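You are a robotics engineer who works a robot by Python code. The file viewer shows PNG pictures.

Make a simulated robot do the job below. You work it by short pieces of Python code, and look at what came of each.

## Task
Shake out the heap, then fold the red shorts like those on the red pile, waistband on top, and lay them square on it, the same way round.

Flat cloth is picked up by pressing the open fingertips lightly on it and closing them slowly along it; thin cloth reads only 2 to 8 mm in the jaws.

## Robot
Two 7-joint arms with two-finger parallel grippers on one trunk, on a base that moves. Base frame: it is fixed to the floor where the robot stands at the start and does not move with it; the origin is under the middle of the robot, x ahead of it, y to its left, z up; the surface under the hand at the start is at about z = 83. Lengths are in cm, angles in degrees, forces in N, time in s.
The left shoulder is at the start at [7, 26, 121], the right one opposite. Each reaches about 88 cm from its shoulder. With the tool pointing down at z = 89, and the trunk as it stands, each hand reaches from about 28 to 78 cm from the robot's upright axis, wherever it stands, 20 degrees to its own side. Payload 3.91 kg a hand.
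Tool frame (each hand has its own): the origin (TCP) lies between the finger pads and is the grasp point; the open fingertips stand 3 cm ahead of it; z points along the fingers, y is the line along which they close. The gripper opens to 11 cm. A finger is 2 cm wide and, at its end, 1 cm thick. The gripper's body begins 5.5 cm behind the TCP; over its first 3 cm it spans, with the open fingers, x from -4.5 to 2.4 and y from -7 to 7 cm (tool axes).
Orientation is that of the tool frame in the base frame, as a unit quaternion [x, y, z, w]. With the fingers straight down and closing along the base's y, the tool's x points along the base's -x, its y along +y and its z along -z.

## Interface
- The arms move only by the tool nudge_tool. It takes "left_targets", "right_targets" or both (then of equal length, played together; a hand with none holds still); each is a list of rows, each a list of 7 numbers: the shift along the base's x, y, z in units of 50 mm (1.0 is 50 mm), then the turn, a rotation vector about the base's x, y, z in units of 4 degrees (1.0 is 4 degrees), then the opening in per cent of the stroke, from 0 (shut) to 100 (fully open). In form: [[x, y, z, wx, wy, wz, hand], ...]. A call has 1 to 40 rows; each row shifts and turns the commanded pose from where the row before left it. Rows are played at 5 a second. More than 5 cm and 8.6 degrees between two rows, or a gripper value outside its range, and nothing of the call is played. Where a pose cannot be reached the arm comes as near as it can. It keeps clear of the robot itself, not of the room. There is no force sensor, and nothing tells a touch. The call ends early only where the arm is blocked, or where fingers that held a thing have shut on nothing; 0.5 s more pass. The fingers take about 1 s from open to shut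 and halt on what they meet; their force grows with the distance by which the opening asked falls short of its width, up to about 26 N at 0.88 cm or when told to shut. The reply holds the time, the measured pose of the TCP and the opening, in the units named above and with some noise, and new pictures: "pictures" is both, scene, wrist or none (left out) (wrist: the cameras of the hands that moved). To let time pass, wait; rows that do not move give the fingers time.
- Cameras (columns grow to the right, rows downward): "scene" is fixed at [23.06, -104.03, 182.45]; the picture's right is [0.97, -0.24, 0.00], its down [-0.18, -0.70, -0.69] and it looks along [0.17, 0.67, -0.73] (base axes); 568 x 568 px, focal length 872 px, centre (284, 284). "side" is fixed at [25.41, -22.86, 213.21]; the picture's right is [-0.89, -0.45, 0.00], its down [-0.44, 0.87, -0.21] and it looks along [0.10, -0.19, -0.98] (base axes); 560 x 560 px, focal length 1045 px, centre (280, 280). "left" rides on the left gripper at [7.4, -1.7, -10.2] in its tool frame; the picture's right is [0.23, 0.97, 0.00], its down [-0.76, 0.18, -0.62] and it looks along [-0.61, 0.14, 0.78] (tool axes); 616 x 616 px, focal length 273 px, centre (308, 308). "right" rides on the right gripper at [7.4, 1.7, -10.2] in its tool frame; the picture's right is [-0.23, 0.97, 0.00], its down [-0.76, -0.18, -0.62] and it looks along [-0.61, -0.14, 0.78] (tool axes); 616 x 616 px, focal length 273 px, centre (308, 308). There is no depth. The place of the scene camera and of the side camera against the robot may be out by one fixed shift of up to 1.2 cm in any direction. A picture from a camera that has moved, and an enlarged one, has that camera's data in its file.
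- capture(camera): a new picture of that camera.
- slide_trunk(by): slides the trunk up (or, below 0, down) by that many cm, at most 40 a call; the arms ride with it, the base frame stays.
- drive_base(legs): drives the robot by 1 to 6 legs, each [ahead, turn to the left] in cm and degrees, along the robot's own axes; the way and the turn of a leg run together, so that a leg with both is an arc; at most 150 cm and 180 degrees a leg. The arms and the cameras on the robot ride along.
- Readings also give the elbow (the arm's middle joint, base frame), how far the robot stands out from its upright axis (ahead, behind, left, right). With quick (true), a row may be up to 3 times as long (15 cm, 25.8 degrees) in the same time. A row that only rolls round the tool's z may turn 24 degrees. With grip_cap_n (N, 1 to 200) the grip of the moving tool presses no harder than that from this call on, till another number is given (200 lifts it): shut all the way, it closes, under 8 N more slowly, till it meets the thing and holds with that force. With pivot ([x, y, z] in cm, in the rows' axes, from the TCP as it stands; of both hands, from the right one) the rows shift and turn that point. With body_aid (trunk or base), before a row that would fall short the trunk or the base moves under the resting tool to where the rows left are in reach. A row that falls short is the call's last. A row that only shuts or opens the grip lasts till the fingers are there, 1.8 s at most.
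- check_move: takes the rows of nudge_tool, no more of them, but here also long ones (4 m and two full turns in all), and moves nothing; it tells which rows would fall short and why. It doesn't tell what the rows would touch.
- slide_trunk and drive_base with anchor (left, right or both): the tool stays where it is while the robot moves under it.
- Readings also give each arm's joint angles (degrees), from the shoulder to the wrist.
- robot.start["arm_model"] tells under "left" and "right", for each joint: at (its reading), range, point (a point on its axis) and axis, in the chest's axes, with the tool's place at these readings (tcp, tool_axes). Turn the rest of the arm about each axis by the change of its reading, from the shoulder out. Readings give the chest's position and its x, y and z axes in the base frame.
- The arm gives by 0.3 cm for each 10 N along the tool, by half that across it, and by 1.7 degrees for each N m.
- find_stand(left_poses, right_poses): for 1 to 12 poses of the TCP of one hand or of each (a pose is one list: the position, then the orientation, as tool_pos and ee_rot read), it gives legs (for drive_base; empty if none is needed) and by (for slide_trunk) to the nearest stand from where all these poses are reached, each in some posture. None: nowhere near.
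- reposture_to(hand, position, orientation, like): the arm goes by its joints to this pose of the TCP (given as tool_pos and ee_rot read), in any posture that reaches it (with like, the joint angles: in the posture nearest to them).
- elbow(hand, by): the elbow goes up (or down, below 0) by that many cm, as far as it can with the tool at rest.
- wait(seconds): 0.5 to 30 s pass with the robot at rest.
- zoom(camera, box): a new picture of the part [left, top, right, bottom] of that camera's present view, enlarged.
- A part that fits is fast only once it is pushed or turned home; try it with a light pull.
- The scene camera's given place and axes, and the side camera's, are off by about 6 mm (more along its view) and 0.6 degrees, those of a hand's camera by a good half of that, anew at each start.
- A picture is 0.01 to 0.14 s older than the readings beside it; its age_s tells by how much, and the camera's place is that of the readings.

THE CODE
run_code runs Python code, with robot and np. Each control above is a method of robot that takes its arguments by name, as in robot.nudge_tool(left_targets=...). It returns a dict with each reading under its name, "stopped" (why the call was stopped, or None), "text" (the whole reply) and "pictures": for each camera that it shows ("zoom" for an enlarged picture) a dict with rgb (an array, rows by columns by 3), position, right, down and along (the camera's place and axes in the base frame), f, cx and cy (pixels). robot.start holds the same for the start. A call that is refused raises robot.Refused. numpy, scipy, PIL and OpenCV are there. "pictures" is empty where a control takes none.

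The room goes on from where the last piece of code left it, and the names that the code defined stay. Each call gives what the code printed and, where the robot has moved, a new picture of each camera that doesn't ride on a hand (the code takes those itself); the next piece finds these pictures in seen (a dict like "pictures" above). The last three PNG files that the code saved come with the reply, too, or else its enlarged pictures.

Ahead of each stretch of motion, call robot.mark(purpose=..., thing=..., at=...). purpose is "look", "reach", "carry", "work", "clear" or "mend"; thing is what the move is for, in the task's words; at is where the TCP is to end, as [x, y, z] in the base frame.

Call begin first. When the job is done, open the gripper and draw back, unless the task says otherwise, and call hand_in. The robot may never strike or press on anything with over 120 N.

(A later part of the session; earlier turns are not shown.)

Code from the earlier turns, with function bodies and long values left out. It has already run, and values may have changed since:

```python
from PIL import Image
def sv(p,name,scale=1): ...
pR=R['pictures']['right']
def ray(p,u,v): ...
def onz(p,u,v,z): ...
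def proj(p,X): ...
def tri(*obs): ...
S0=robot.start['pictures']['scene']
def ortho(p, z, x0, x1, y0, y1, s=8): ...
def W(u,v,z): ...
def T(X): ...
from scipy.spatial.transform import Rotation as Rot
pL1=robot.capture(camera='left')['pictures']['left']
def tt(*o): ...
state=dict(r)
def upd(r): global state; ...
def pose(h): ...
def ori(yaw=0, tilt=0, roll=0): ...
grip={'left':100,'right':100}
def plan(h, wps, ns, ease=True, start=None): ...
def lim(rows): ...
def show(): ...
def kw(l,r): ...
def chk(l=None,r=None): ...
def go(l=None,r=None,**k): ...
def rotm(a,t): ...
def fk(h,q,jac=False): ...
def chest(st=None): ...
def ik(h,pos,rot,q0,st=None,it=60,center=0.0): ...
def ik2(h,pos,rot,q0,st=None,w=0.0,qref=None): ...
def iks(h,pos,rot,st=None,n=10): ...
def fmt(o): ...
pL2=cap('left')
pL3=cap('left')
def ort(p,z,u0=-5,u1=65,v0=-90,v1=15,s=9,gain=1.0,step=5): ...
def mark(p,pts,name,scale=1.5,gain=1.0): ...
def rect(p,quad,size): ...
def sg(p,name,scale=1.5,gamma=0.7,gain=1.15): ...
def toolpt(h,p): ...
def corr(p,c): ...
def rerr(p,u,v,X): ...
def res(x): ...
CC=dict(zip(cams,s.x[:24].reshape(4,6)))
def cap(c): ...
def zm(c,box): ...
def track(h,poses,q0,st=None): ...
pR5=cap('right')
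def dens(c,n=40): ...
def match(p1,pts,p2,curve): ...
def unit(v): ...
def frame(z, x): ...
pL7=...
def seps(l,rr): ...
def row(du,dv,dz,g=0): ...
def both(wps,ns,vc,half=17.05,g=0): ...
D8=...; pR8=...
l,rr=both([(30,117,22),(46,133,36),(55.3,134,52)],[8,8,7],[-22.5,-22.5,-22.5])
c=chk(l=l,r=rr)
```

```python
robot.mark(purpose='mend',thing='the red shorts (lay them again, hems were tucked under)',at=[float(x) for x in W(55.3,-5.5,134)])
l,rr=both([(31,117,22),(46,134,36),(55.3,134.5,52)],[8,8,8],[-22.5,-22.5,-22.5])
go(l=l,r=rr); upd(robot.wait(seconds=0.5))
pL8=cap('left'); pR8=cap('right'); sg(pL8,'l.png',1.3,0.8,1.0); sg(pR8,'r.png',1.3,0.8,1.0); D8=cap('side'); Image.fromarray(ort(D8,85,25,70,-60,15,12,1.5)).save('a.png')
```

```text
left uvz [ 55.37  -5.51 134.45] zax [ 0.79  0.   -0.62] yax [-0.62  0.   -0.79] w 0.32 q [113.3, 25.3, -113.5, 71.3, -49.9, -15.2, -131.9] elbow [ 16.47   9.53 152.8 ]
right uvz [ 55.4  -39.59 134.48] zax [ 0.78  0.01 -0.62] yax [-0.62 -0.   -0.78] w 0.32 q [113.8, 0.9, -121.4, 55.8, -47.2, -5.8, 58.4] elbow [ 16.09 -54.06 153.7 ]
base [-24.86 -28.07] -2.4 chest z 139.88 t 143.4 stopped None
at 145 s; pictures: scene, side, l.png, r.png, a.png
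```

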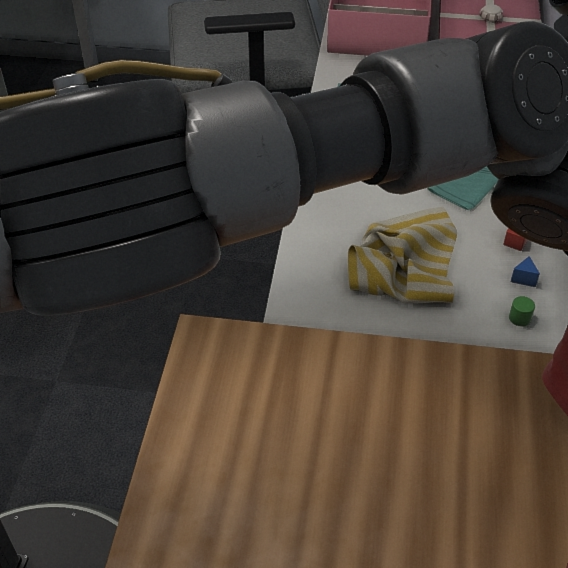

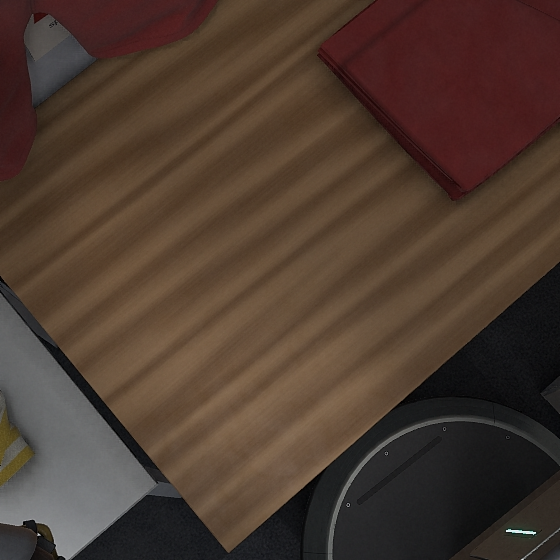

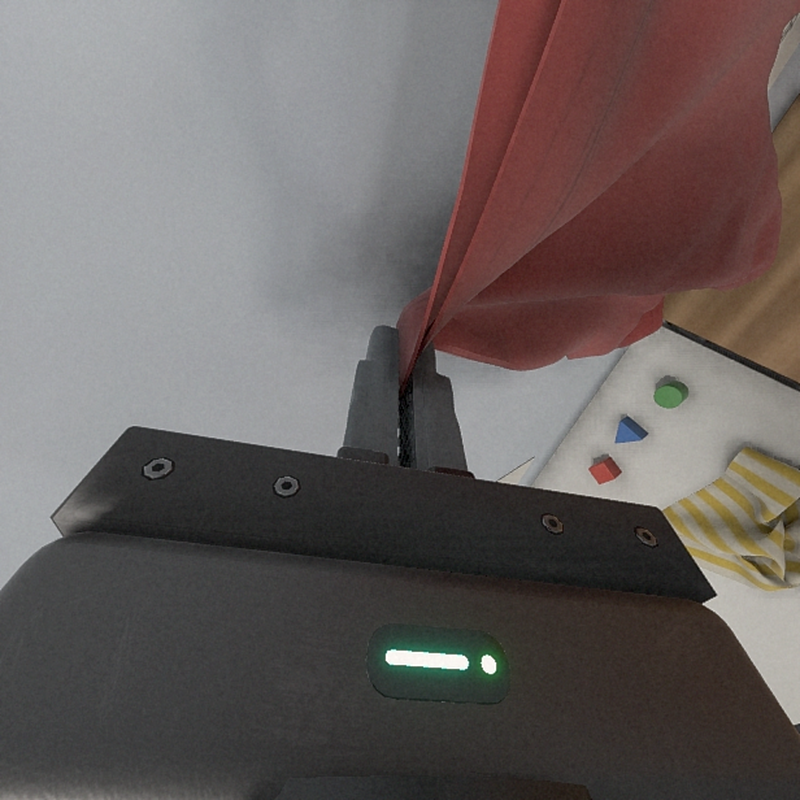

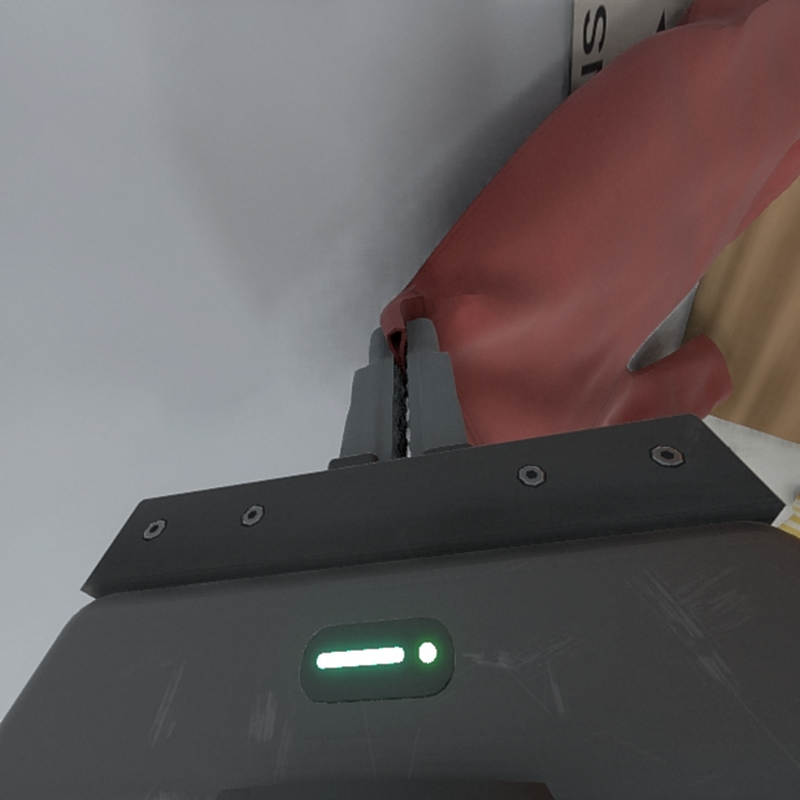

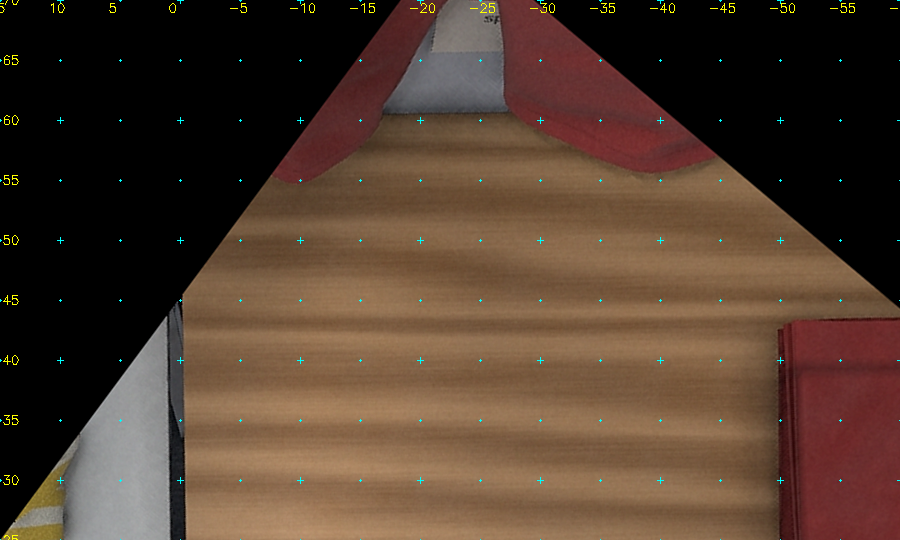

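```python
robot.mark(purpose='carry',thing='the red shorts (lay them spread out on the table)',at=[float(x) for x in W(3,-5,86.6)])
l,rr=both([(55,130.8,51),(43,126.5,36),(33,118.5,26)],[3,6,5],[-22.5,-22.5,-22.3])
c=chk(l=l,r=rr)
if 'every row' in c['text']:
    go(l=l,r=rr)
    pL8=cap('left'); pR8=cap('right'); sg(pR8,'r.png',1.3,0.8,1.0); D8=cap('side'); Image.fromarray(ort(D8,83.5,25,70,-60,15,12,1.5)).save('a.png'); sg(zm('scene',[368,300,568,500]),'c.png',1.4,0.65)
```

```text
[(np.float64(2.98), np.float64(2.8)), (np.float64(2.98), np.float64(2.8))]
every row is in reach
left uvz [ 32.9   -5.18 118.52] zax [ 0.44 -0.   -0.9 ] yax [-0.9  -0.   -0.44] w 0.32 q [110.0, 36.0, -114.7, 114.2, -66.8, -16.3, -101.4] elbow [ 14.55  15.99 149.7 ]
right uvz [ 32.98 -39.29 118.53] zax [ 0.45 -0.   -0.89] yax [-0.89 -0.   -0.45] w 0.32 q [111.7, 9.7, -117.7, 102.7, -62.0, -10.8, 89.1] elbow [ 16.14 -59.7  152.6 ]
base [-24.86 -28.07] -2.4 chest z 139.92 t 148.4 stopped None
at 149 s; pictures: scene, side, r.png, a.png, c.png
```

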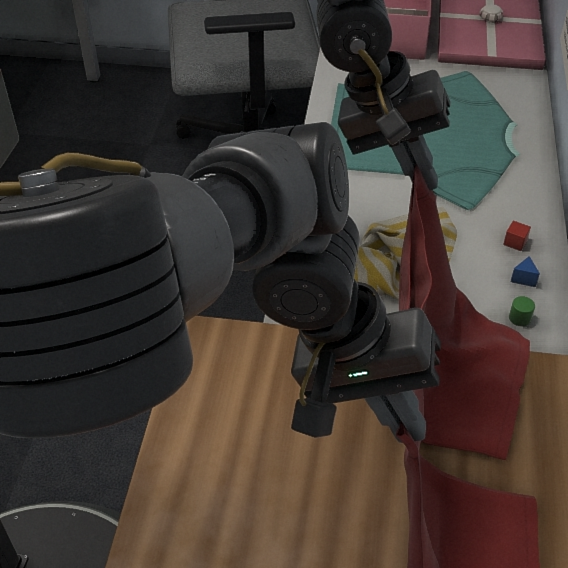

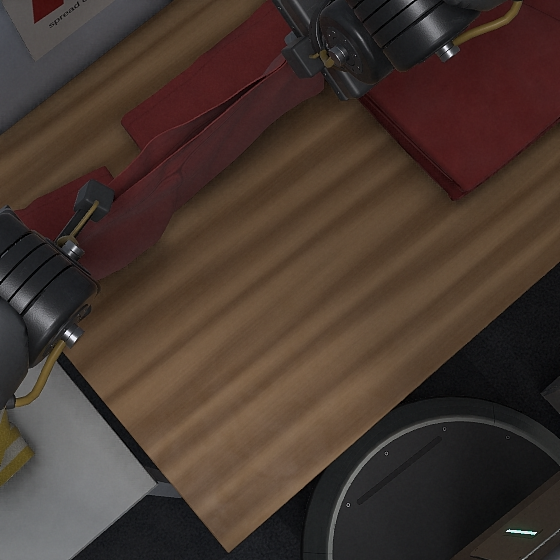

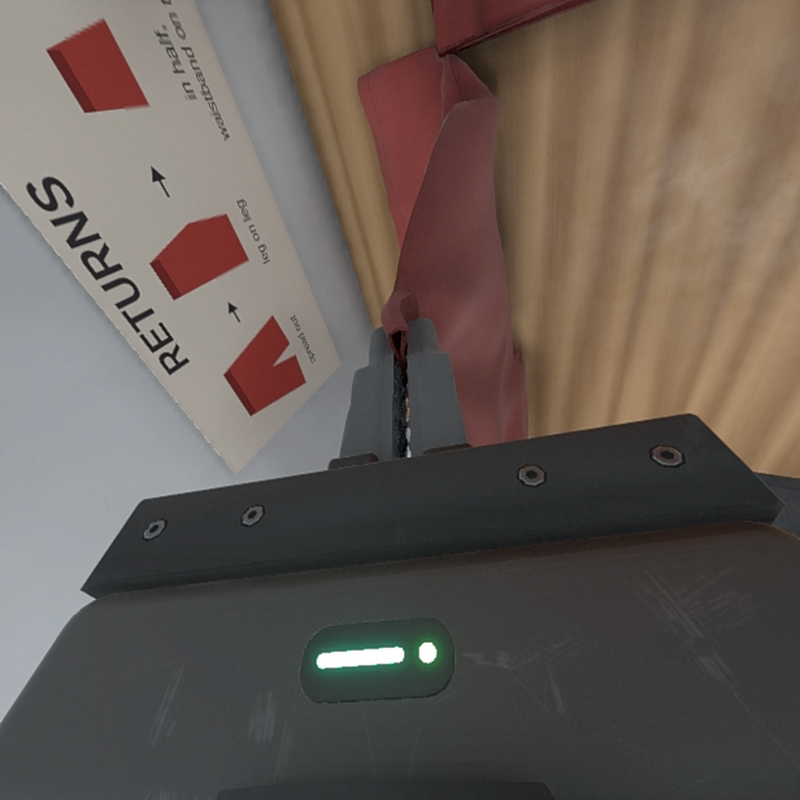

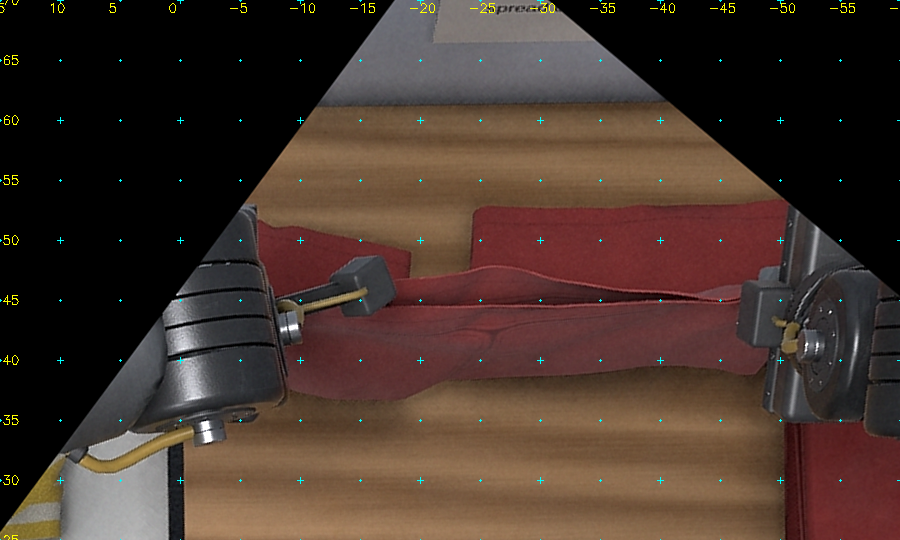

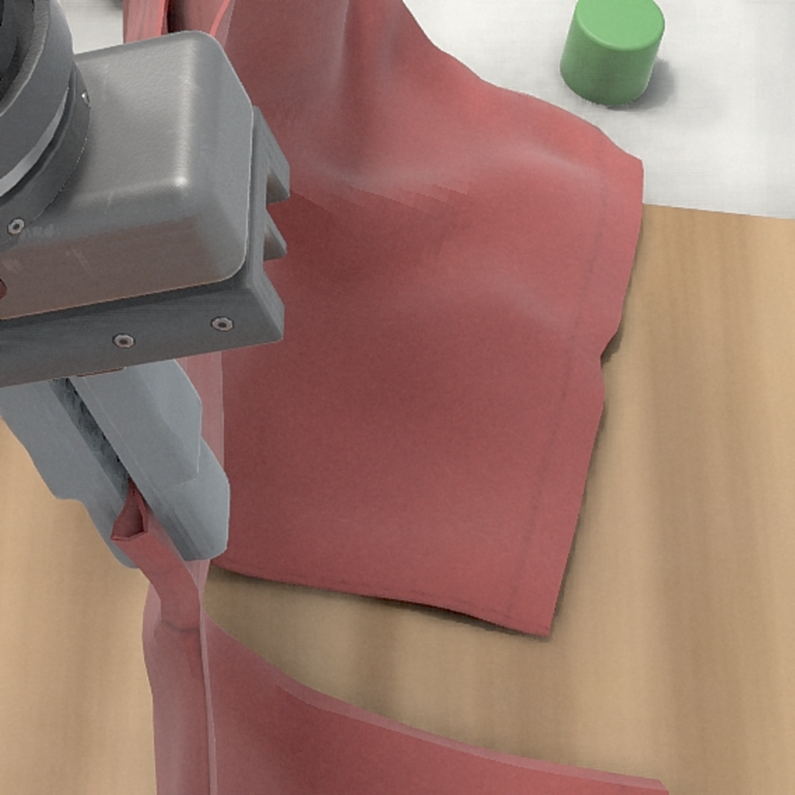

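```python
l,rr=both([(16,100.5,22),(8,91.5,22),(3.2,87.2,25)],[9,5,4],[-21.8,-21.5,-21.5])
c=chk(l=l,r=rr)
if 'every row' in c['text']:
    go(l=l,r=rr)
    D8=cap('side'); Image.fromarray(ort(D8,83.3,-5,65,-60,15,12,1.6)).save('a.png'); sg(zm('scene',[300,290,568,558]),'c.png',1.5,0.65); sg(cap('right'),'r.png',1.3,0.8,1.0)
```

```text
[(np.float64(3.13), np.float64(0.82)), (np.float64(3.13), np.float64(0.82))]
every row is in reach
left uvz [ 3.19 -4.36 87.31] zax [ 0.42  0.   -0.91] yax [-0.91  0.01 -0.42] w 0.32 q [64.2, 17.5, -147.2, 124.9, -58.0, -78.8, -66.6] elbow [ 15.15   5.79 121.6 ]
right uvz [  3.23 -38.43  87.23] zax [ 0.41  0.   -0.91] yax [-0.91 -0.   -0.41] w 0.32 q [65.6, -14.9, -145.3, 114.0, -78.5, -58.1, 144.5] elbow [ 13.04 -44.48 122.7 ]
base [-24.86 -28.07] -2.4 chest z 139.9 t 153.7 stopped None
at 154 s; pictures: scene, side, a.png, c.png, r.png
```

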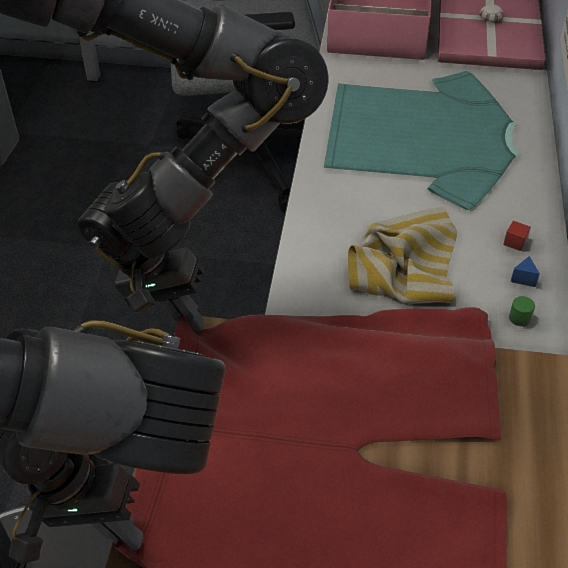

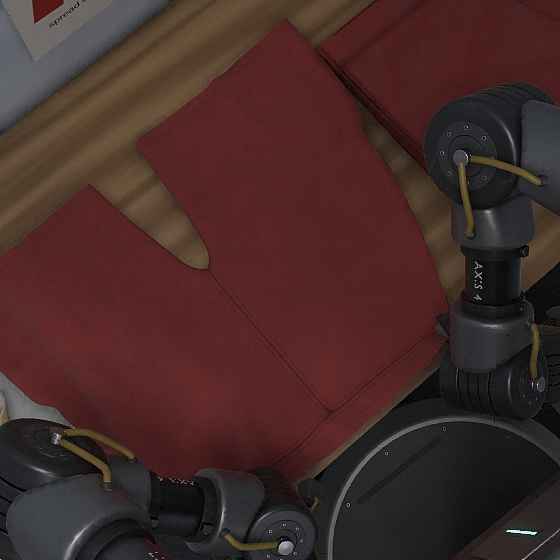

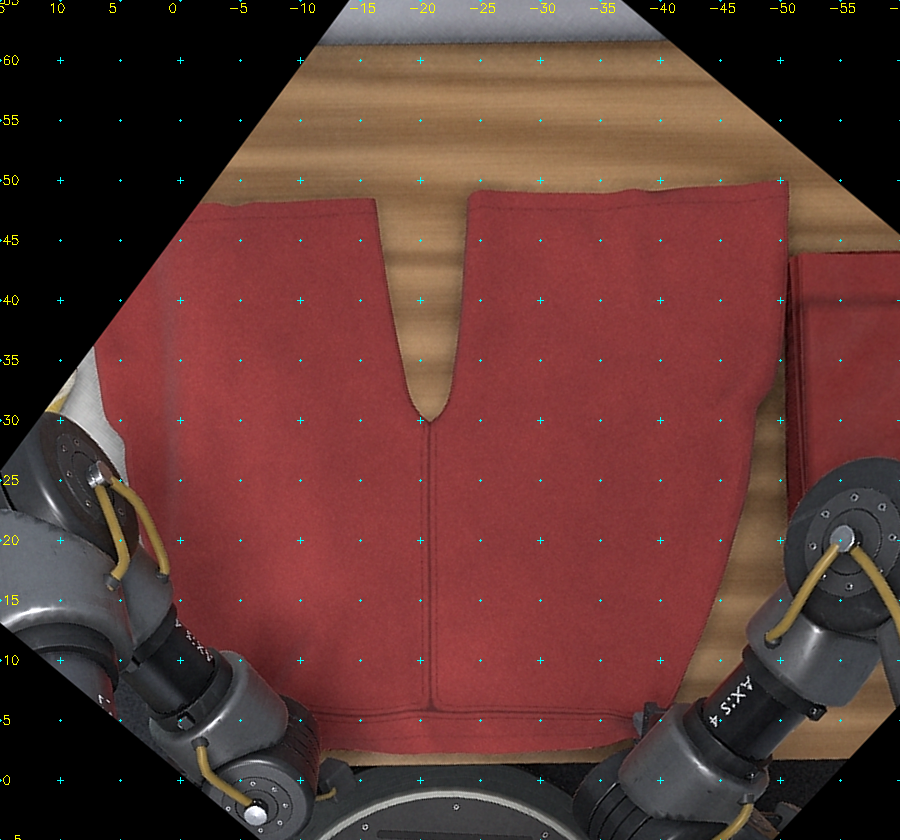

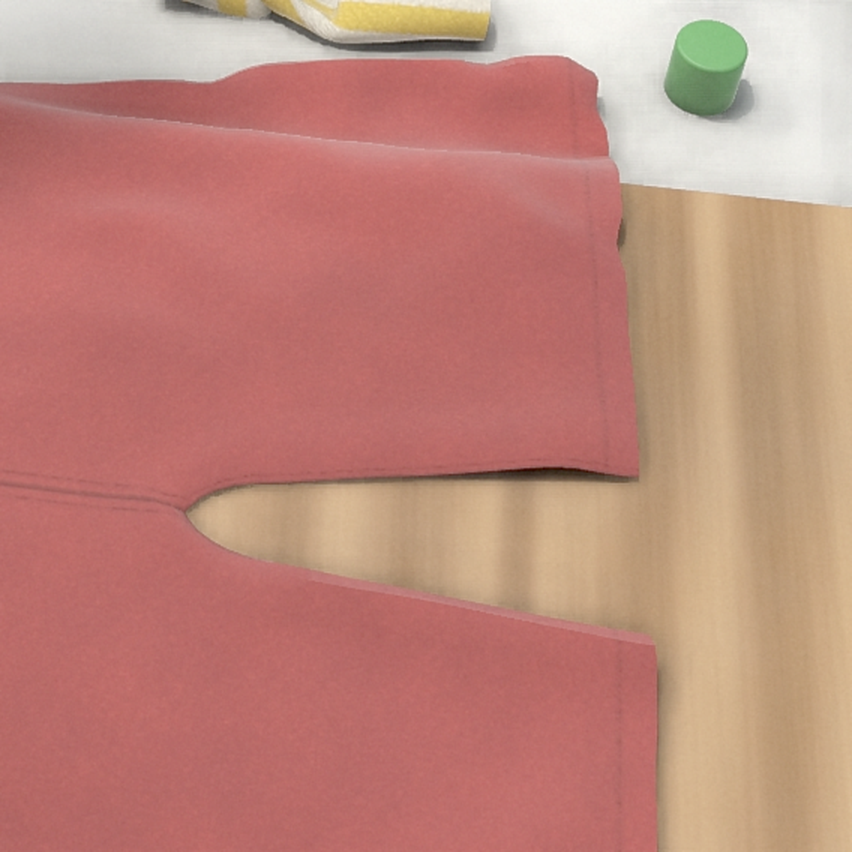

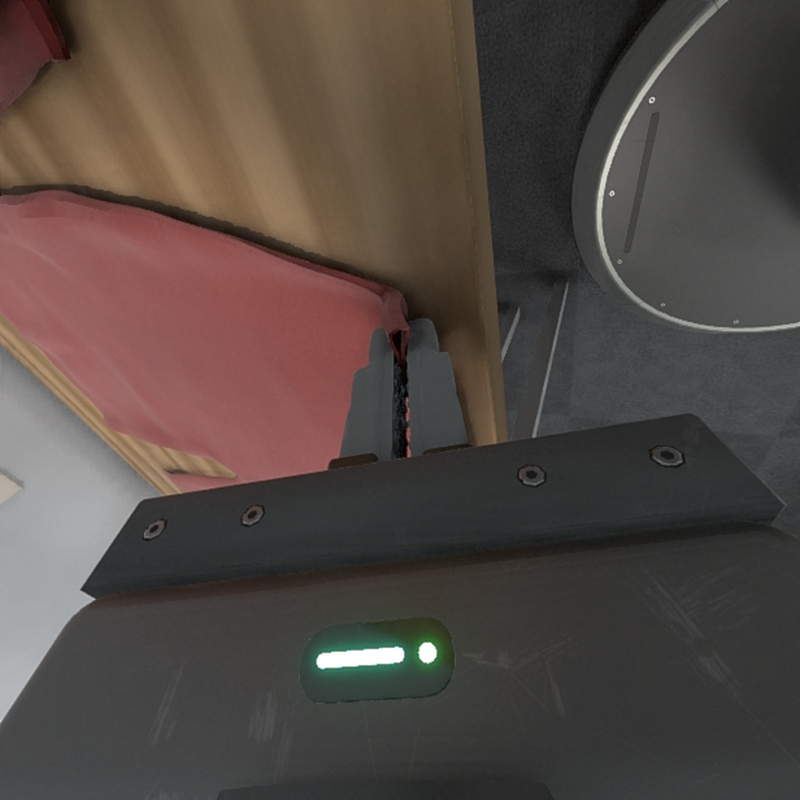

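```python
S9=zm('scene',[420,270,560,410]); sg(S9,'a.png',1.5,0.65)
for z in (79.7,80.2,81): print(z,T(onz(zm('scene',[300,290,568,558]),596/1.5,78/1.5,z)),T(onz(zm('scene',[300,290,568,558]),560/1.5,56/1.5,z)))
def best(h,p,R,st,q0s):
    o=[ik2(h,p,R,q0,st,w=0.2) for q0 in q0s]; return min(o,key=lambda t:t[1])
QL=[[100,20,-120,60,-50,0,0],[80,0,-110,40,-60,-20,0]]; QR=[[100,0,-120,90,-60,0,30],[80,-10,-100,80,-70,-20,40]]
for hd in (0,8,15,22):
  for zc in (116,124,132):
    st=(-24.9,-28.1,hd,zc); 
    a=[best('left',W(45.5,5,82.6),ori(0,t,180),st,QL) for t in (15,25,35)]
    b=[best('right',W(4.5,-4,85.7),ori(0,t,180),st,QR) for t in (0,-15)]
    print(hd,zc,'L',[round(x[1],1) for x in a],np.round(a[1][0]).astype(int),'R',[round(x[1],1) for x in b],np.round(b[0][0]).astype(int),np.round(b[0][2]))
for hd in (-10,-20,-30):
  for zc in (116,124,132):
    st=(-24.9,-28.1,hd,zc); 
    a=[best('left',W(47.5,-49,87),ori(0,t,180),st,QL) for t in (25,35,45)]
    b=[best('right',W(4.5,-38,87),ori(0,t,180),st,QR) for t in (0,-15)]
    print(hd,zc,'L',[round(x[1],1) for x in a],np.round(a[1][0]).astype(int),'R',[round(x[1],1) for x in b],np.round(b[0][0]).astype(int),np.round(b[0][2]))
```

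```text
79.7 [47.27  8.84 79.7 ] [45.52 10.02 79.7 ]
80.2 [47.18  8.38 80.2 ] [45.45  9.56 80.2 ]
81 [47.04  7.65 81.  ] [45.32  8.82 81.  ]
0 116 L [np.float64(0.0), np.float64(0.0), np.float64(0.0)] [ 81  35 -92  68 -59 -17 -61] R [np.float64(7.8), np.float64(6.7)] [ 80 -20 -90  93 -76 -10  20] [ 16. -38. 110.]
0 124 L [np.float64(0.0), np.float64(0.0), np.float64(0.0)] [ 71  32 -88  59 -51 -19 -70] R [np.float64(7.3), np.float64(6.6)] [ 62 -20 -88  84 -80 -27   7] [ 13. -38. 108.]
0 132 L [np.float64(0.0), np.float64(0.0), np.float64(0.0)] [ 64  26 -88  45 -42 -16 -79] R [np.float64(6.4), np.float64(6.6)] [ 45 -20 -83  72 -77 -47 -13] [  7. -38. 108.]
8 116 L [np.float64(0.0), np.float64(0.0), np.float64(0.0)] [  84   20 -100   54  -55   -9  -64] R [np.float64(4.7), np.float64(3.3)] [ 83 -20 -91  91 -81  -8  28] [ 17. -32. 111.]
8 124 L [np.float64(0.0), np.float64(0.0), np.float64(0.0)] [ 75  16 -97  43 -48 -10 -73] R [np.float64(4.4), np.float64(3.4)] [ 69 -20 -93  83 -81 -20  18] [ 15. -33. 112.]
8 132 L [np.float64(1.4), np.float64(0.0), np.float64(0.0)] [  72    5 -133   27  -28   12  -51] R [np.float64(3.9), np.float64(3.6)] [ 53 -20 -87  70 -81 -38   1] [ 11. -33. 111.]
15 116 L [np.float64(0.3), np.float64(0.0), np.float64(0.0)] [  89    4 -122   42  -45    9  -56] R [np.float64(2.0), np.float64(0.3)] [ 87 -20 -95  91 -81  -3  36] [ 18. -27. 114.]
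15 124 L [np.float64(1.6), np.float64(0.0), np.float64(0.0)] [  81   -3 -141   31  -29   19  -44] R [np.float64(1.9), np.float64(0.5)] [ 75 -20 -98  83 -81 -14  28] [ 16. -28. 114.]
15 132 L [np.float64(3.7), np.float64(1.7), np.float64(0.0)] [  68   -7 -144   12  -23   22  -46] R [np.float64(1.6), np.float64(0.8)] [ 60 -20 -95  70 -81 -28  13] [ 13. -28. 114.]
22 116 L [np.float64(2.6), np.float64(0.1), np.float64(0.0)] [  84  -15 -144   16  -35   33  -48] R [np.float64(0.0), np.float64(0.0)] [  99  -20 -108   96  -69    6   48] [ 17. -22. 120.]
22 124 L [np.float64(4.0), np.float64(1.7), np.float64(0.0)] [  75  -14 -144   13  -28   26  -48] R [np.float64(0.0), np.float64(0.0)] [  85  -20 -109   88  -72   -4   40] [ 17. -22. 120.]
22 132 L [np.float64(6.2), np.float64(4.2), np.float64(2.6)] [  67  -13 -144   12  -21   19  -48] R [np.float64(0.0), np.float64(0.0)] [  72  -20 -112   77  -71  -13   30] [ 16. -23. 120.]
-10 116 L [np.float64(2.5), np.float64(1.0), np.float64(0.0)] [  68  -20  -47   30  -21  -68 -104] R [np.float64(0.0), np.float64(0.0)] [ 107   -4 -115  134  -60   -5   33] [ 14. -56. 126.]
-10 124 L [np.float64(3.4), np.float64(2.1), np.float64(1.2)] [  62  -20  -53   25  -14  -57 -106] R [np.float64(0.0), np.float64(0.0)] [  93   -5 -120  127  -63  -15   27] [ 15. -56. 124.]
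-10 132 L [np.float64(5.2), np.float64(4.2), np.float64(3.6)] [  57  -20  -58   20   -8  -47 -106] R [np.float64(0.0), np.float64(0.0)] [  79   -2 -122  116  -66  -24   16] [ 14. -57. 123.]
-20 116 L [np.float64(0.0), np.float64(0.0), np.float64(0.0)] [ 61  -6 -40  50 -28 -81 -99] R [np.float64(0.0), np.float64(0.0)] [ 107  -11 -112  125  -60    0   22] [  9. -58. 125.]
-20 124 L [np.float64(0.0), np.float64(0.0), np.float64(0.0)] [ 59  -7 -49  39 -20 -69 -99] R [np.float64(0.0), np.float64(0.0)] [  93  -11 -118  118  -64  -10   16] [ 11. -58. 124.]
-20 132 L [np.float64(1.4), np.float64(0.4), np.float64(0.0)] [  59  -17  -46   11    0  -49 -115] R [np.float64(0.0), np.float64(0.0)] [  78   -9 -120  108  -67  -19    6] [  9. -59. 123.]
-30 116 L [np.float64(0.0), np.float64(0.0), np.float64(0.0)] [ 85   8 -92  54 -75 -36 -18] R [np.float64(0.0), np.float64(0.0)] [ 107  -18 -111  117  -60    3   13] [  5. -59. 125.]
-30 124 L [np.float64(0.0), np.float64(0.0), np.float64(0.0)] [ 72   8 -78  48 -63 -51 -36] R [np.float64(0.0), np.float64(0.0)] [  93  -19 -116  110  -64   -6    6] [  6. -59. 124.]
-30 132 L [np.float64(0.0), np.float64(0.0), np.float64(0.0)] [ 62   6 -73  39 -42 -53 -57] R [np.float64(0.0), np.float64(0.0)] [  78  -17 -119   99  -67  -16   -4] [  5. -59. 123.]
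at 154 s; pictures: a.png
```

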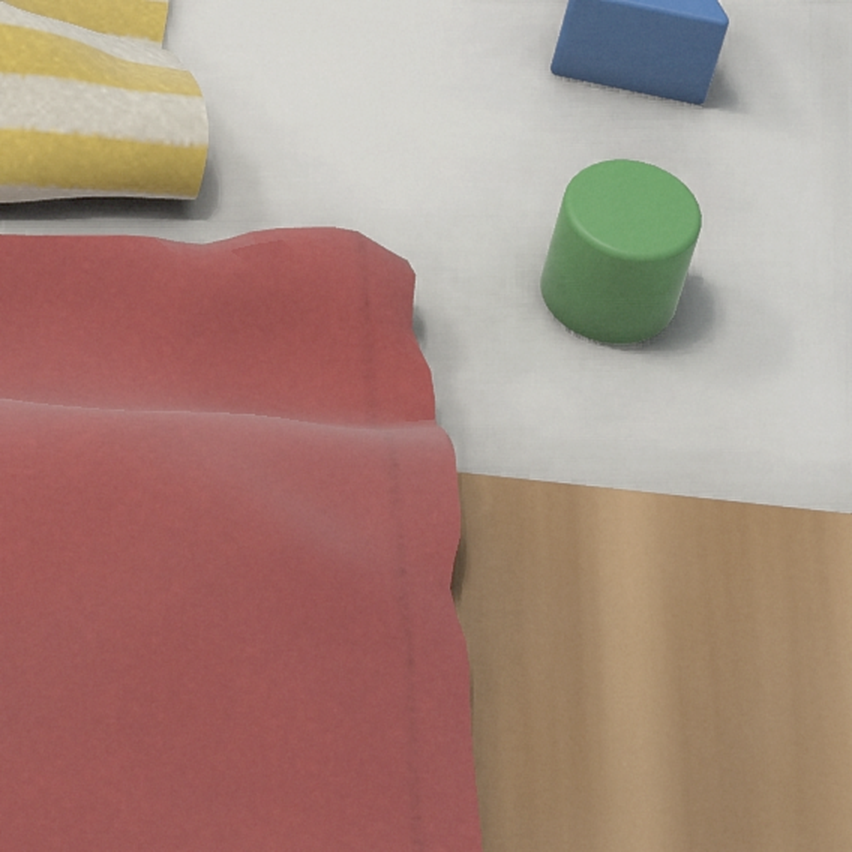

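```python
def now_st():
    b=state['robot x, y, heading']; t=T([b[0],b[1],0]); return (t[0],t[1],b[2]+23.4,state['chest position'][2])
def vmap(p,R,st):
    # pose meant for the future stand st -> same pose relative to the chest at the present stand
    c1,C1=chest(st); c0,C0=chest(now_st()); M=C0@C1.T
    return M@(np.asarray(p)-c1)+c0,Rot.from_matrix(M)*R
st1=(-24.9,-28.1,21,117)
hl=vmap(W(42,6.5,96),ori(0,30,180),st1); hr=vmap(W(6,-4,96),ori(0,0,180),st1)
gl=vmap(W(44.6,7,82.4),ori(0,30,180),st1); gr=vmap(W(4.3,-3.3,85.6),ori(0,0,180),st1)
print(T(hl[0]),T(hr[0]))
pl,Rl=pose('left'); pr_,Rr_=pose('right')
l=[[0,0,0,0,0,0,30]]; rr=[[0,0,0,0,0,0,30]]; grip['left']=grip['right']=30
l+=plan('left',[(W(2.2,-4.4,92.5),ori(0,22,90),32),(W(20,-9,108),ori(0,24,115),45),(hl[0],hl[1],52)],[3,8,10])
rr+=plan('right',[(W(2.2,-38.4,92.5),ori(0,20,90),32),(W(9,-32,108),ori(0,8,120),45),(hr[0],hr[1],50)],[3,8,10])
grip['left']=grip['right']=0
l3=plan('left',[(gl[0],gl[1],52)],[6],start=hl); r3=plan('right',[(gr[0],gr[1],50)],[6],start=hr)
c=chk(l=l+l3,r=rr+r3)
```

```text
[ 50.28 -22.89 118.9 ] [ 13.07 -18.22 118.9 ]
[(np.float64(4.11), np.float64(4.91)), (np.float64(2.75), np.float64(4.34))]
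left hand would fall short: row 7, 8, 9, 10, 11, 12, 13, 14, 15, 16, 17, 18, 19, 20, 21, 22, 23, 24, 25, 26, 27, 28 (row 7: joint 3, 4, 7 at its end (1 is at the shoulder); short by 1.1 cm and 1.0 degrees; another posture of the arm reaches the last pose; with body_aid the robot looks for a place from which the rows are in reach)
at 154 s; pictures: scene, side
```

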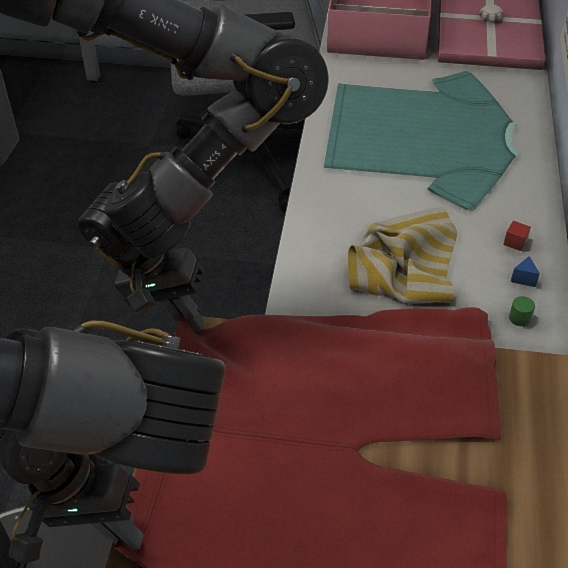

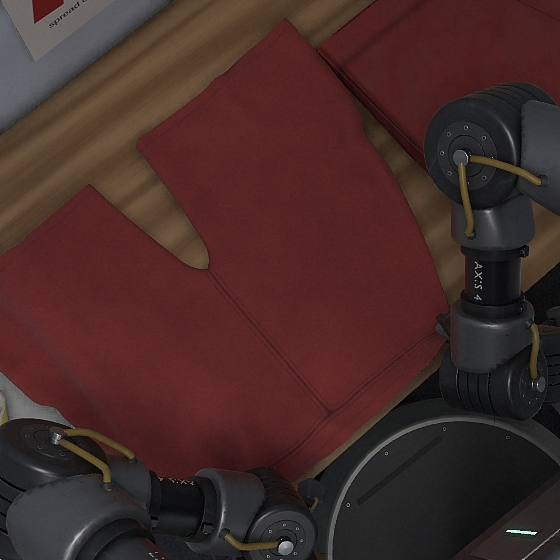

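```python
cands=[[(W(2.6,-4.4,92),ori(0,14,90),32),(W(22,-8,103),ori(0,10,115),45)],
       [(W(3,-4.4,92),ori(0,12,90),32),(W(24,-12,100),ori(0,5,110),45)],
       [(W(3,-4.4,91.5),ori(0,18,90),32),(W(26,-6,98),ori(0,15,110),45)]]
for cd in cands:
    grip['left']=30
    l=[[0,0,0,0,0,0,30]]+plan('left',cd+[(hl[0],hl[1],52)],[3,8,10]); grip['left']=0
    c=chk(l=l+l3,r=rr+r3)
    if 'every row' in c['text']: break
```

```text
[(np.float64(4.2), np.float64(5.1)), (np.float64(2.75), np.float64(4.34))]
every row is in reach
at 154 s; pictures: scene, side
```

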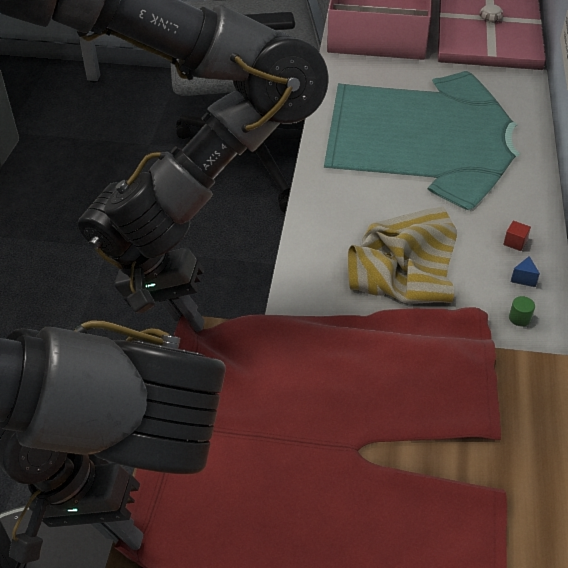

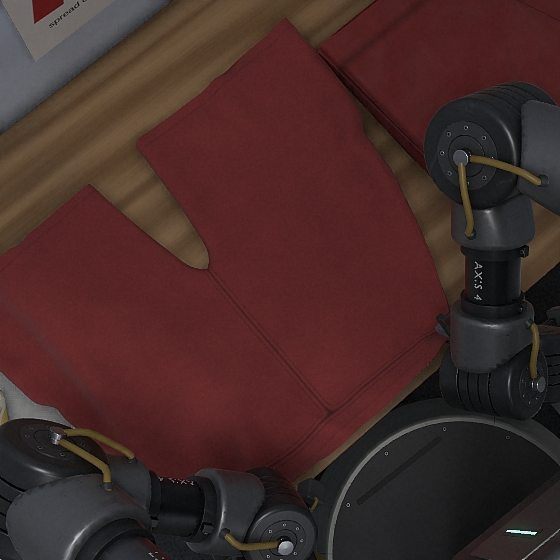

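```python
robot.mark(purpose='reach',thing='the red shorts (left hem corner and left waist corner)',at=[float(x) for x in W(44.6,7,82.4)])
go(l=l,r=rr)
D9=cap('side'); Image.fromarray(ort(D9,83.2,-5,65,-60,15,12,1.6)).save('a.png'); S9=cap('scene'); Image.fromarray(ort(S9,83.2,-5,65,-60,15,12,1.6)).save('b.png')
pL9=cap('left'); pR9=cap('right'); sg(pR9,'r.png',1.3,0.8,1.0)
```

```text
left uvz [ 50.34 -23.   118.76] zax [ 0.46 -0.21 -0.86] yax [-0.4  -0.92  0.  ] w 5.62 q [95.7, 8.2, -100.0, 55.1, -58.5, -3.5, -62.8] elbow [ 20.73  -1.82 143.2 ]
right uvz [ 13.1  -18.4  118.77] zax [ 0.01  0.   -1.  ] yax [-0.4  -0.92 -0.01] w 5.33 q [112.5, -18.1, -103.2, 97.0, -67.2, 18.1, 47.4] elbow [ 13.97 -41.35 152.7 ]
base [-24.86 -28.07] -2.4 chest z 139.92 t 160.0 stopped None
at 160 s; pictures: scene, side, a.png, b.png, r.png
```

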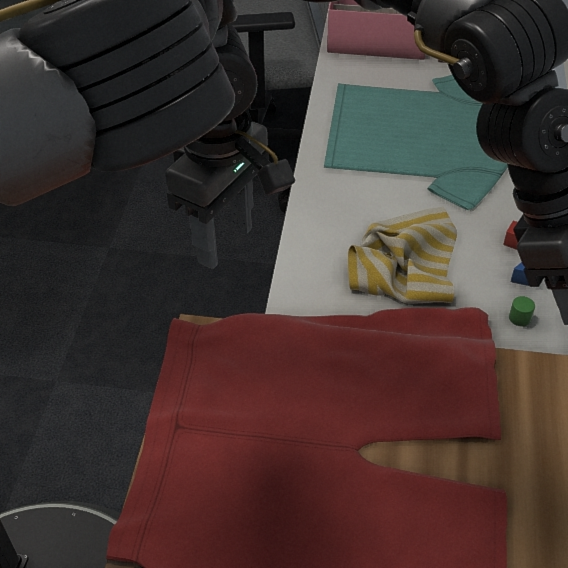

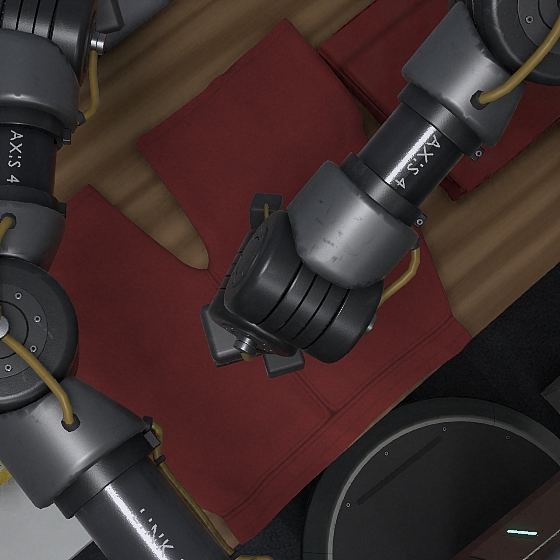

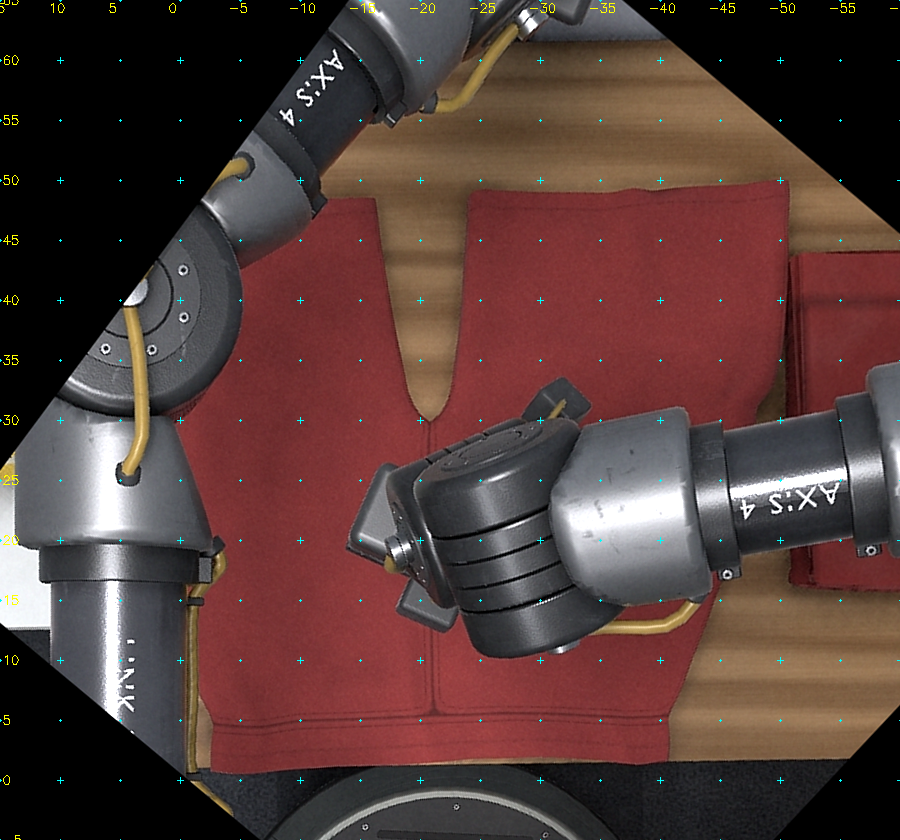

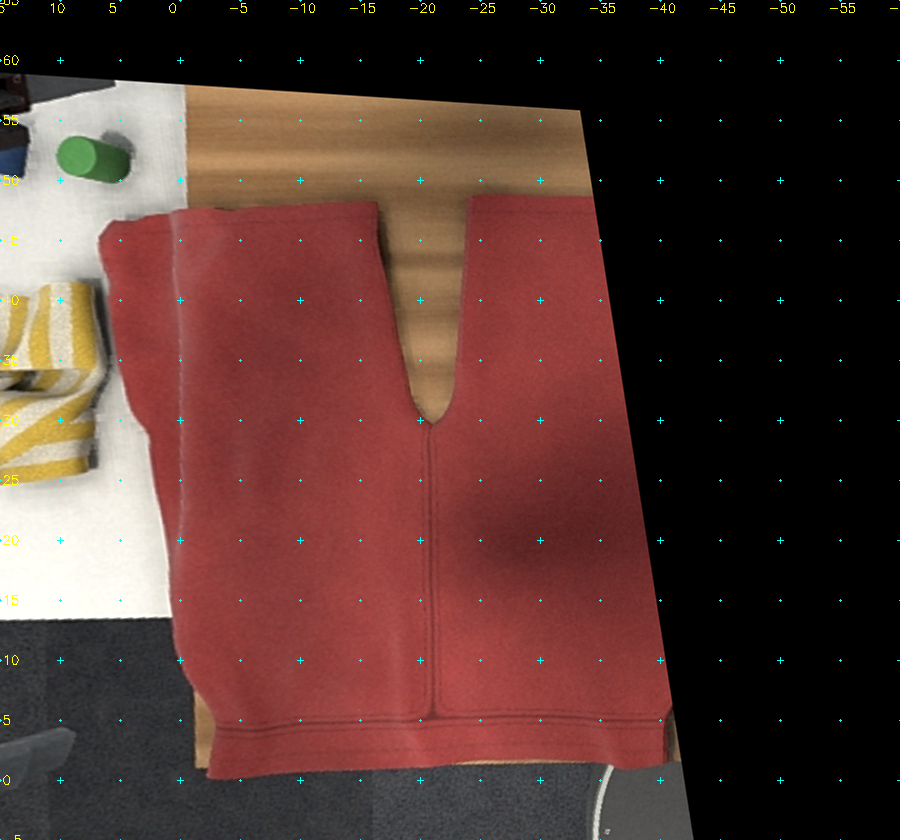

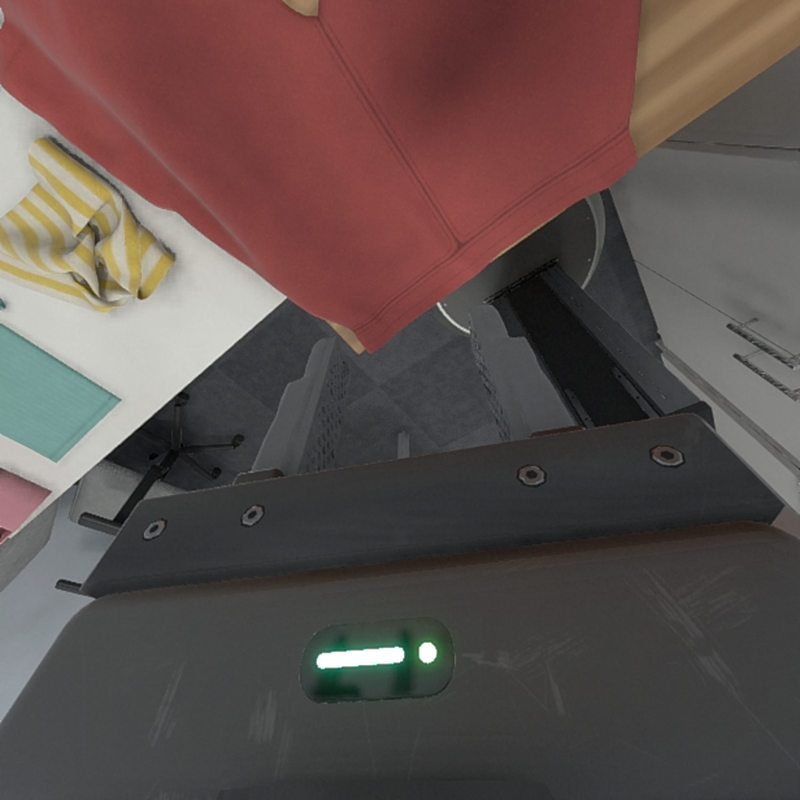

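```python
upd(robot.drive_base(legs=[[0,23.4]])); show()
upd(robot.slide_trunk(by=-23)); show()
pL10=cap('left'); pR10=cap('right'); sg(pL10,'l.png',1.4,0.8,1.0); sg(pR10,'r.png',1.4,0.8,1.0)
```

```text
left uvz [ 42.15   6.37 118.69] zax [ 0.5  -0.01 -0.86] yax [ 0.   -1.    0.01] w 5.62 q [95.6, 8.2, -99.9, 55.2, -58.5, -3.9, -62.3] elbow [  6.52  14.15 143.1 ]
right uvz [  6.05  -4.07 118.78] zax [ 0.01  0.01 -1.  ] yax [-0.   -1.   -0.01] w 5.33 q [112.5, -18.1, -103.1, 97.0, -67.2, 18.2, 47.5] elbow [ 15.87 -24.84 152.7 ]
base [-25.26 -27.99] 20.8 chest z 139.92 t 162.3 stopped None
left uvz [42.12  6.38 95.78] zax [ 0.5  -0.01 -0.86] yax [ 0.   -1.    0.01] w 5.62 q [95.6, 8.2, -99.6, 55.1, -58.7, -4.0, -62.4] elbow [  6.52  14.15 120.1 ]
right uvz [ 6.01 -4.02 95.89] zax [ 0.01  0.01 -1.  ] yax [-0.   -1.   -0.01] w 5.33 q [112.6, -18.1, -103.0, 96.9, -67.3, 18.3, 47.4] elbow [ 15.87 -24.84 129.7 ]
base [-25.26 -27.99] 20.8 chest z 116.9 t 166.0 stopped None
at 166 s; pictures: scene, side, l.png, r.png
```

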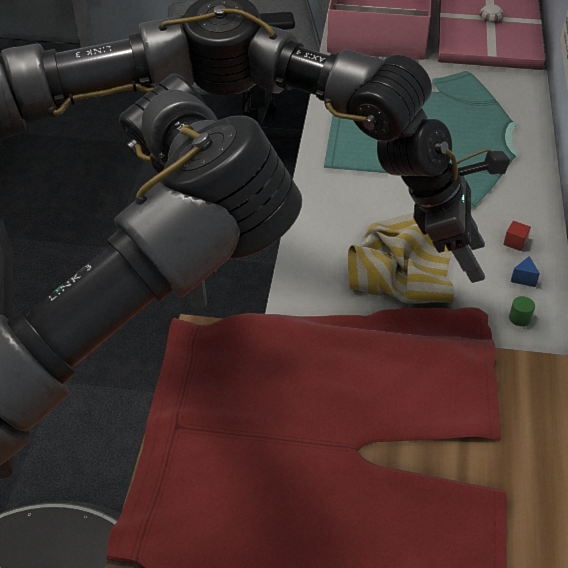

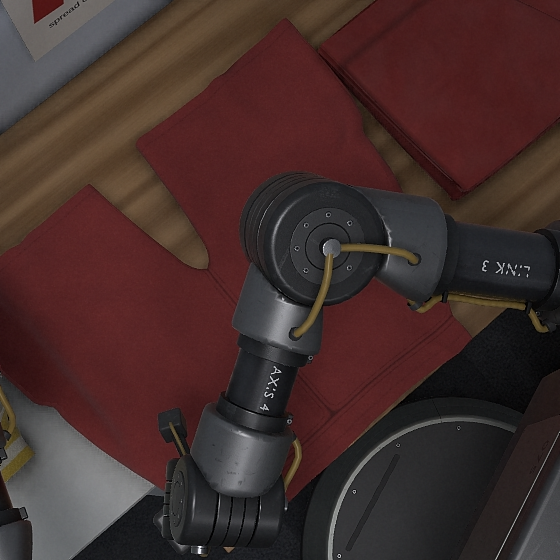

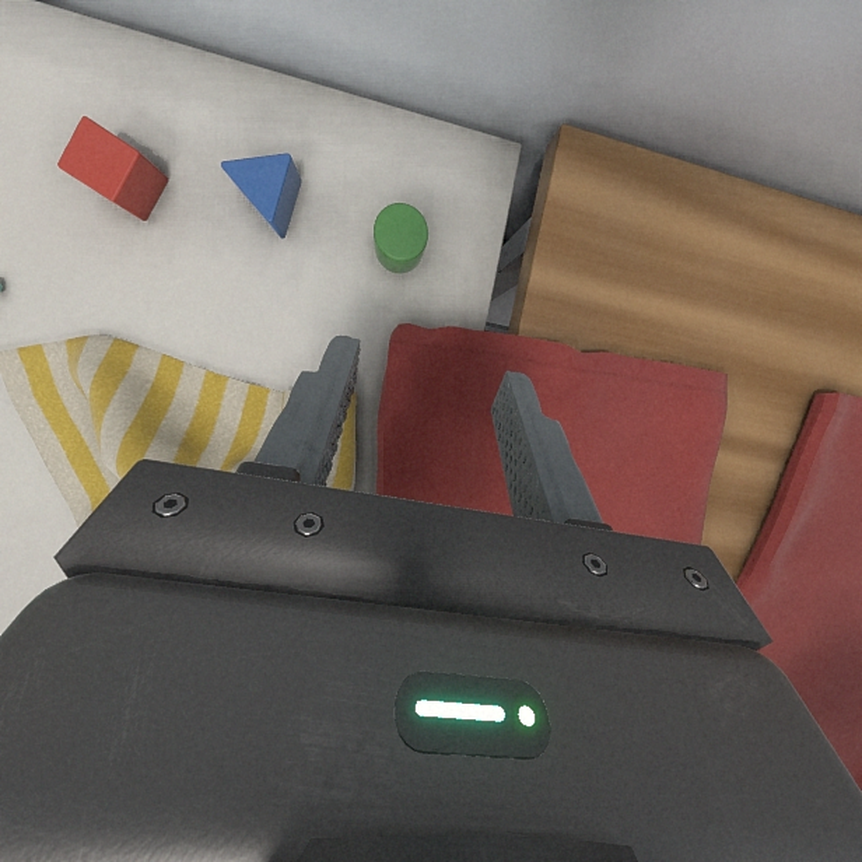

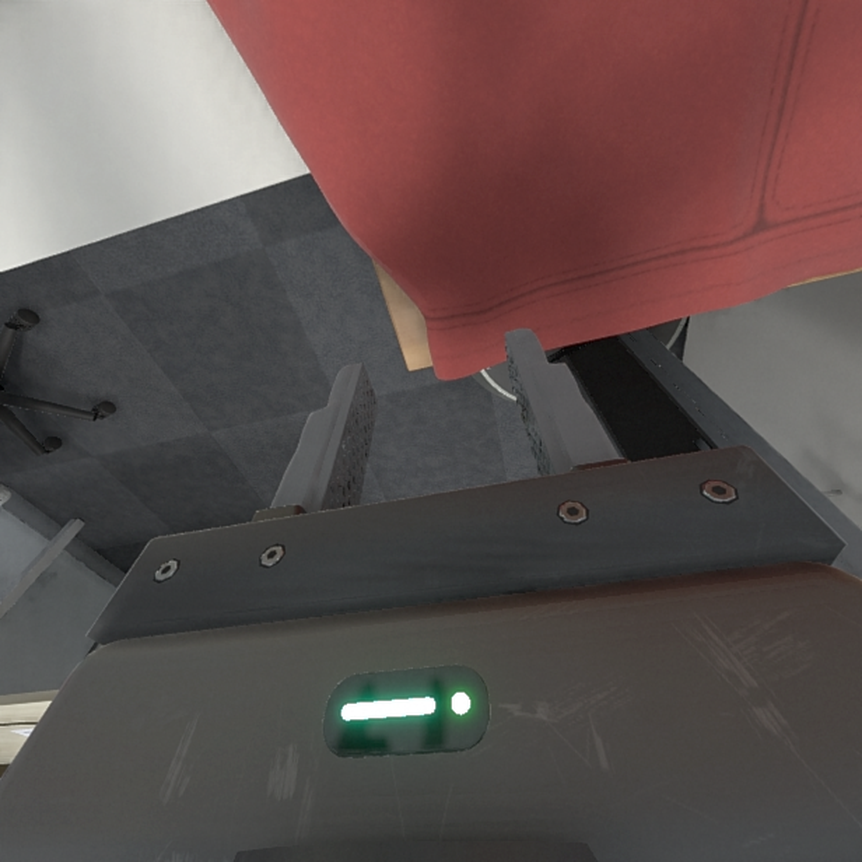

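```python
cL=lambda p:corr(p,CC['left']); cR=lambda p:corr(p,CC['right']); cS=lambda p:corr(p,CC['scene']); cD=lambda p:corr(p,CC['side'])
zr12=zm('right',[250,180,370,300]); sg(zr12,'a.png',1.4,0.7,1.1)
zl12=zm('left',[240,190,400,350]); sg(zl12,'b.png',1.4,0.7,1.1)
print('table corner',tt((pR10,408/1.4,371/1.4),(cL(pL1),497/1.5,71/1.5),(cR(pR),900/1.5,49/1.5),(cS(S0),180,315)))
print('far-left corner',tt((pL10,561/1.4,125/1.4),(cL(pL3),575/1.5,469/1.5),(cL(pL2),693/1.5,457/1.5),(pL7,82/1.5,267/1.5)))
print('white far corner',tt((pL10,521/1.4,143/1.4),(pL7,81/1.5,289/1.5),(pL8 if False else cL(pL2),694/1.5,445/1.5)))
print('waist corner',tt((pR10,440/1.4,379/1.4),(S9,172,319),(pR9,369/1.3,352/1.3)))
print('band end',tt((pR10,426/1.4,319/1.4),(S9,196,323),(pR9,355/1.3,329/1.3)))
print('hem corner',tt((pL10,397/1.4,326/1.4),(S9,487,314)))
print('inner hem L',tt((pL10,726/1.4,372/1.4),(S9,500,438),(D9,91,184)))
print('inner hem R',tt((pL10,820/1.4,393/1.4),(S9,506,492),(D9,137,141)))
Image.fromarray(ort(pL10,80.0,36,58,-4,18,36,1.2,step=2)).save('c.png')
```

```text
table corner (array([ 0.96, -0.86, 82.52]), [0.2, 0.1, 0.08, 0.1])
far-left corner (array([60.81,  0.02, 82.56]), [0.09, 0.18, 0.19, 0.26])
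white far corner (array([60.9 ,  1.69, 79.52]), [0.15, 0.35, 0.42])
waist corner (array([ 0.45, -2.81, 83.69]), [0.16, 0.19, 0.34])
band end (array([ 4.28, -2.98, 83.19]), [0.11, 0.43, 0.35])
hem corner (array([46.84,  7.87, 80.85]), [0.16, 0.16])
inner hem L (array([ 48.28, -16.2 ,  83.05]), [0.1, 0.11, 0.15])
inner hem R (array([ 48.72, -24.38,  83.28]), [0.38, 0.13, 0.3])
at 166 s; pictures: a.png, b.png, c.png
```

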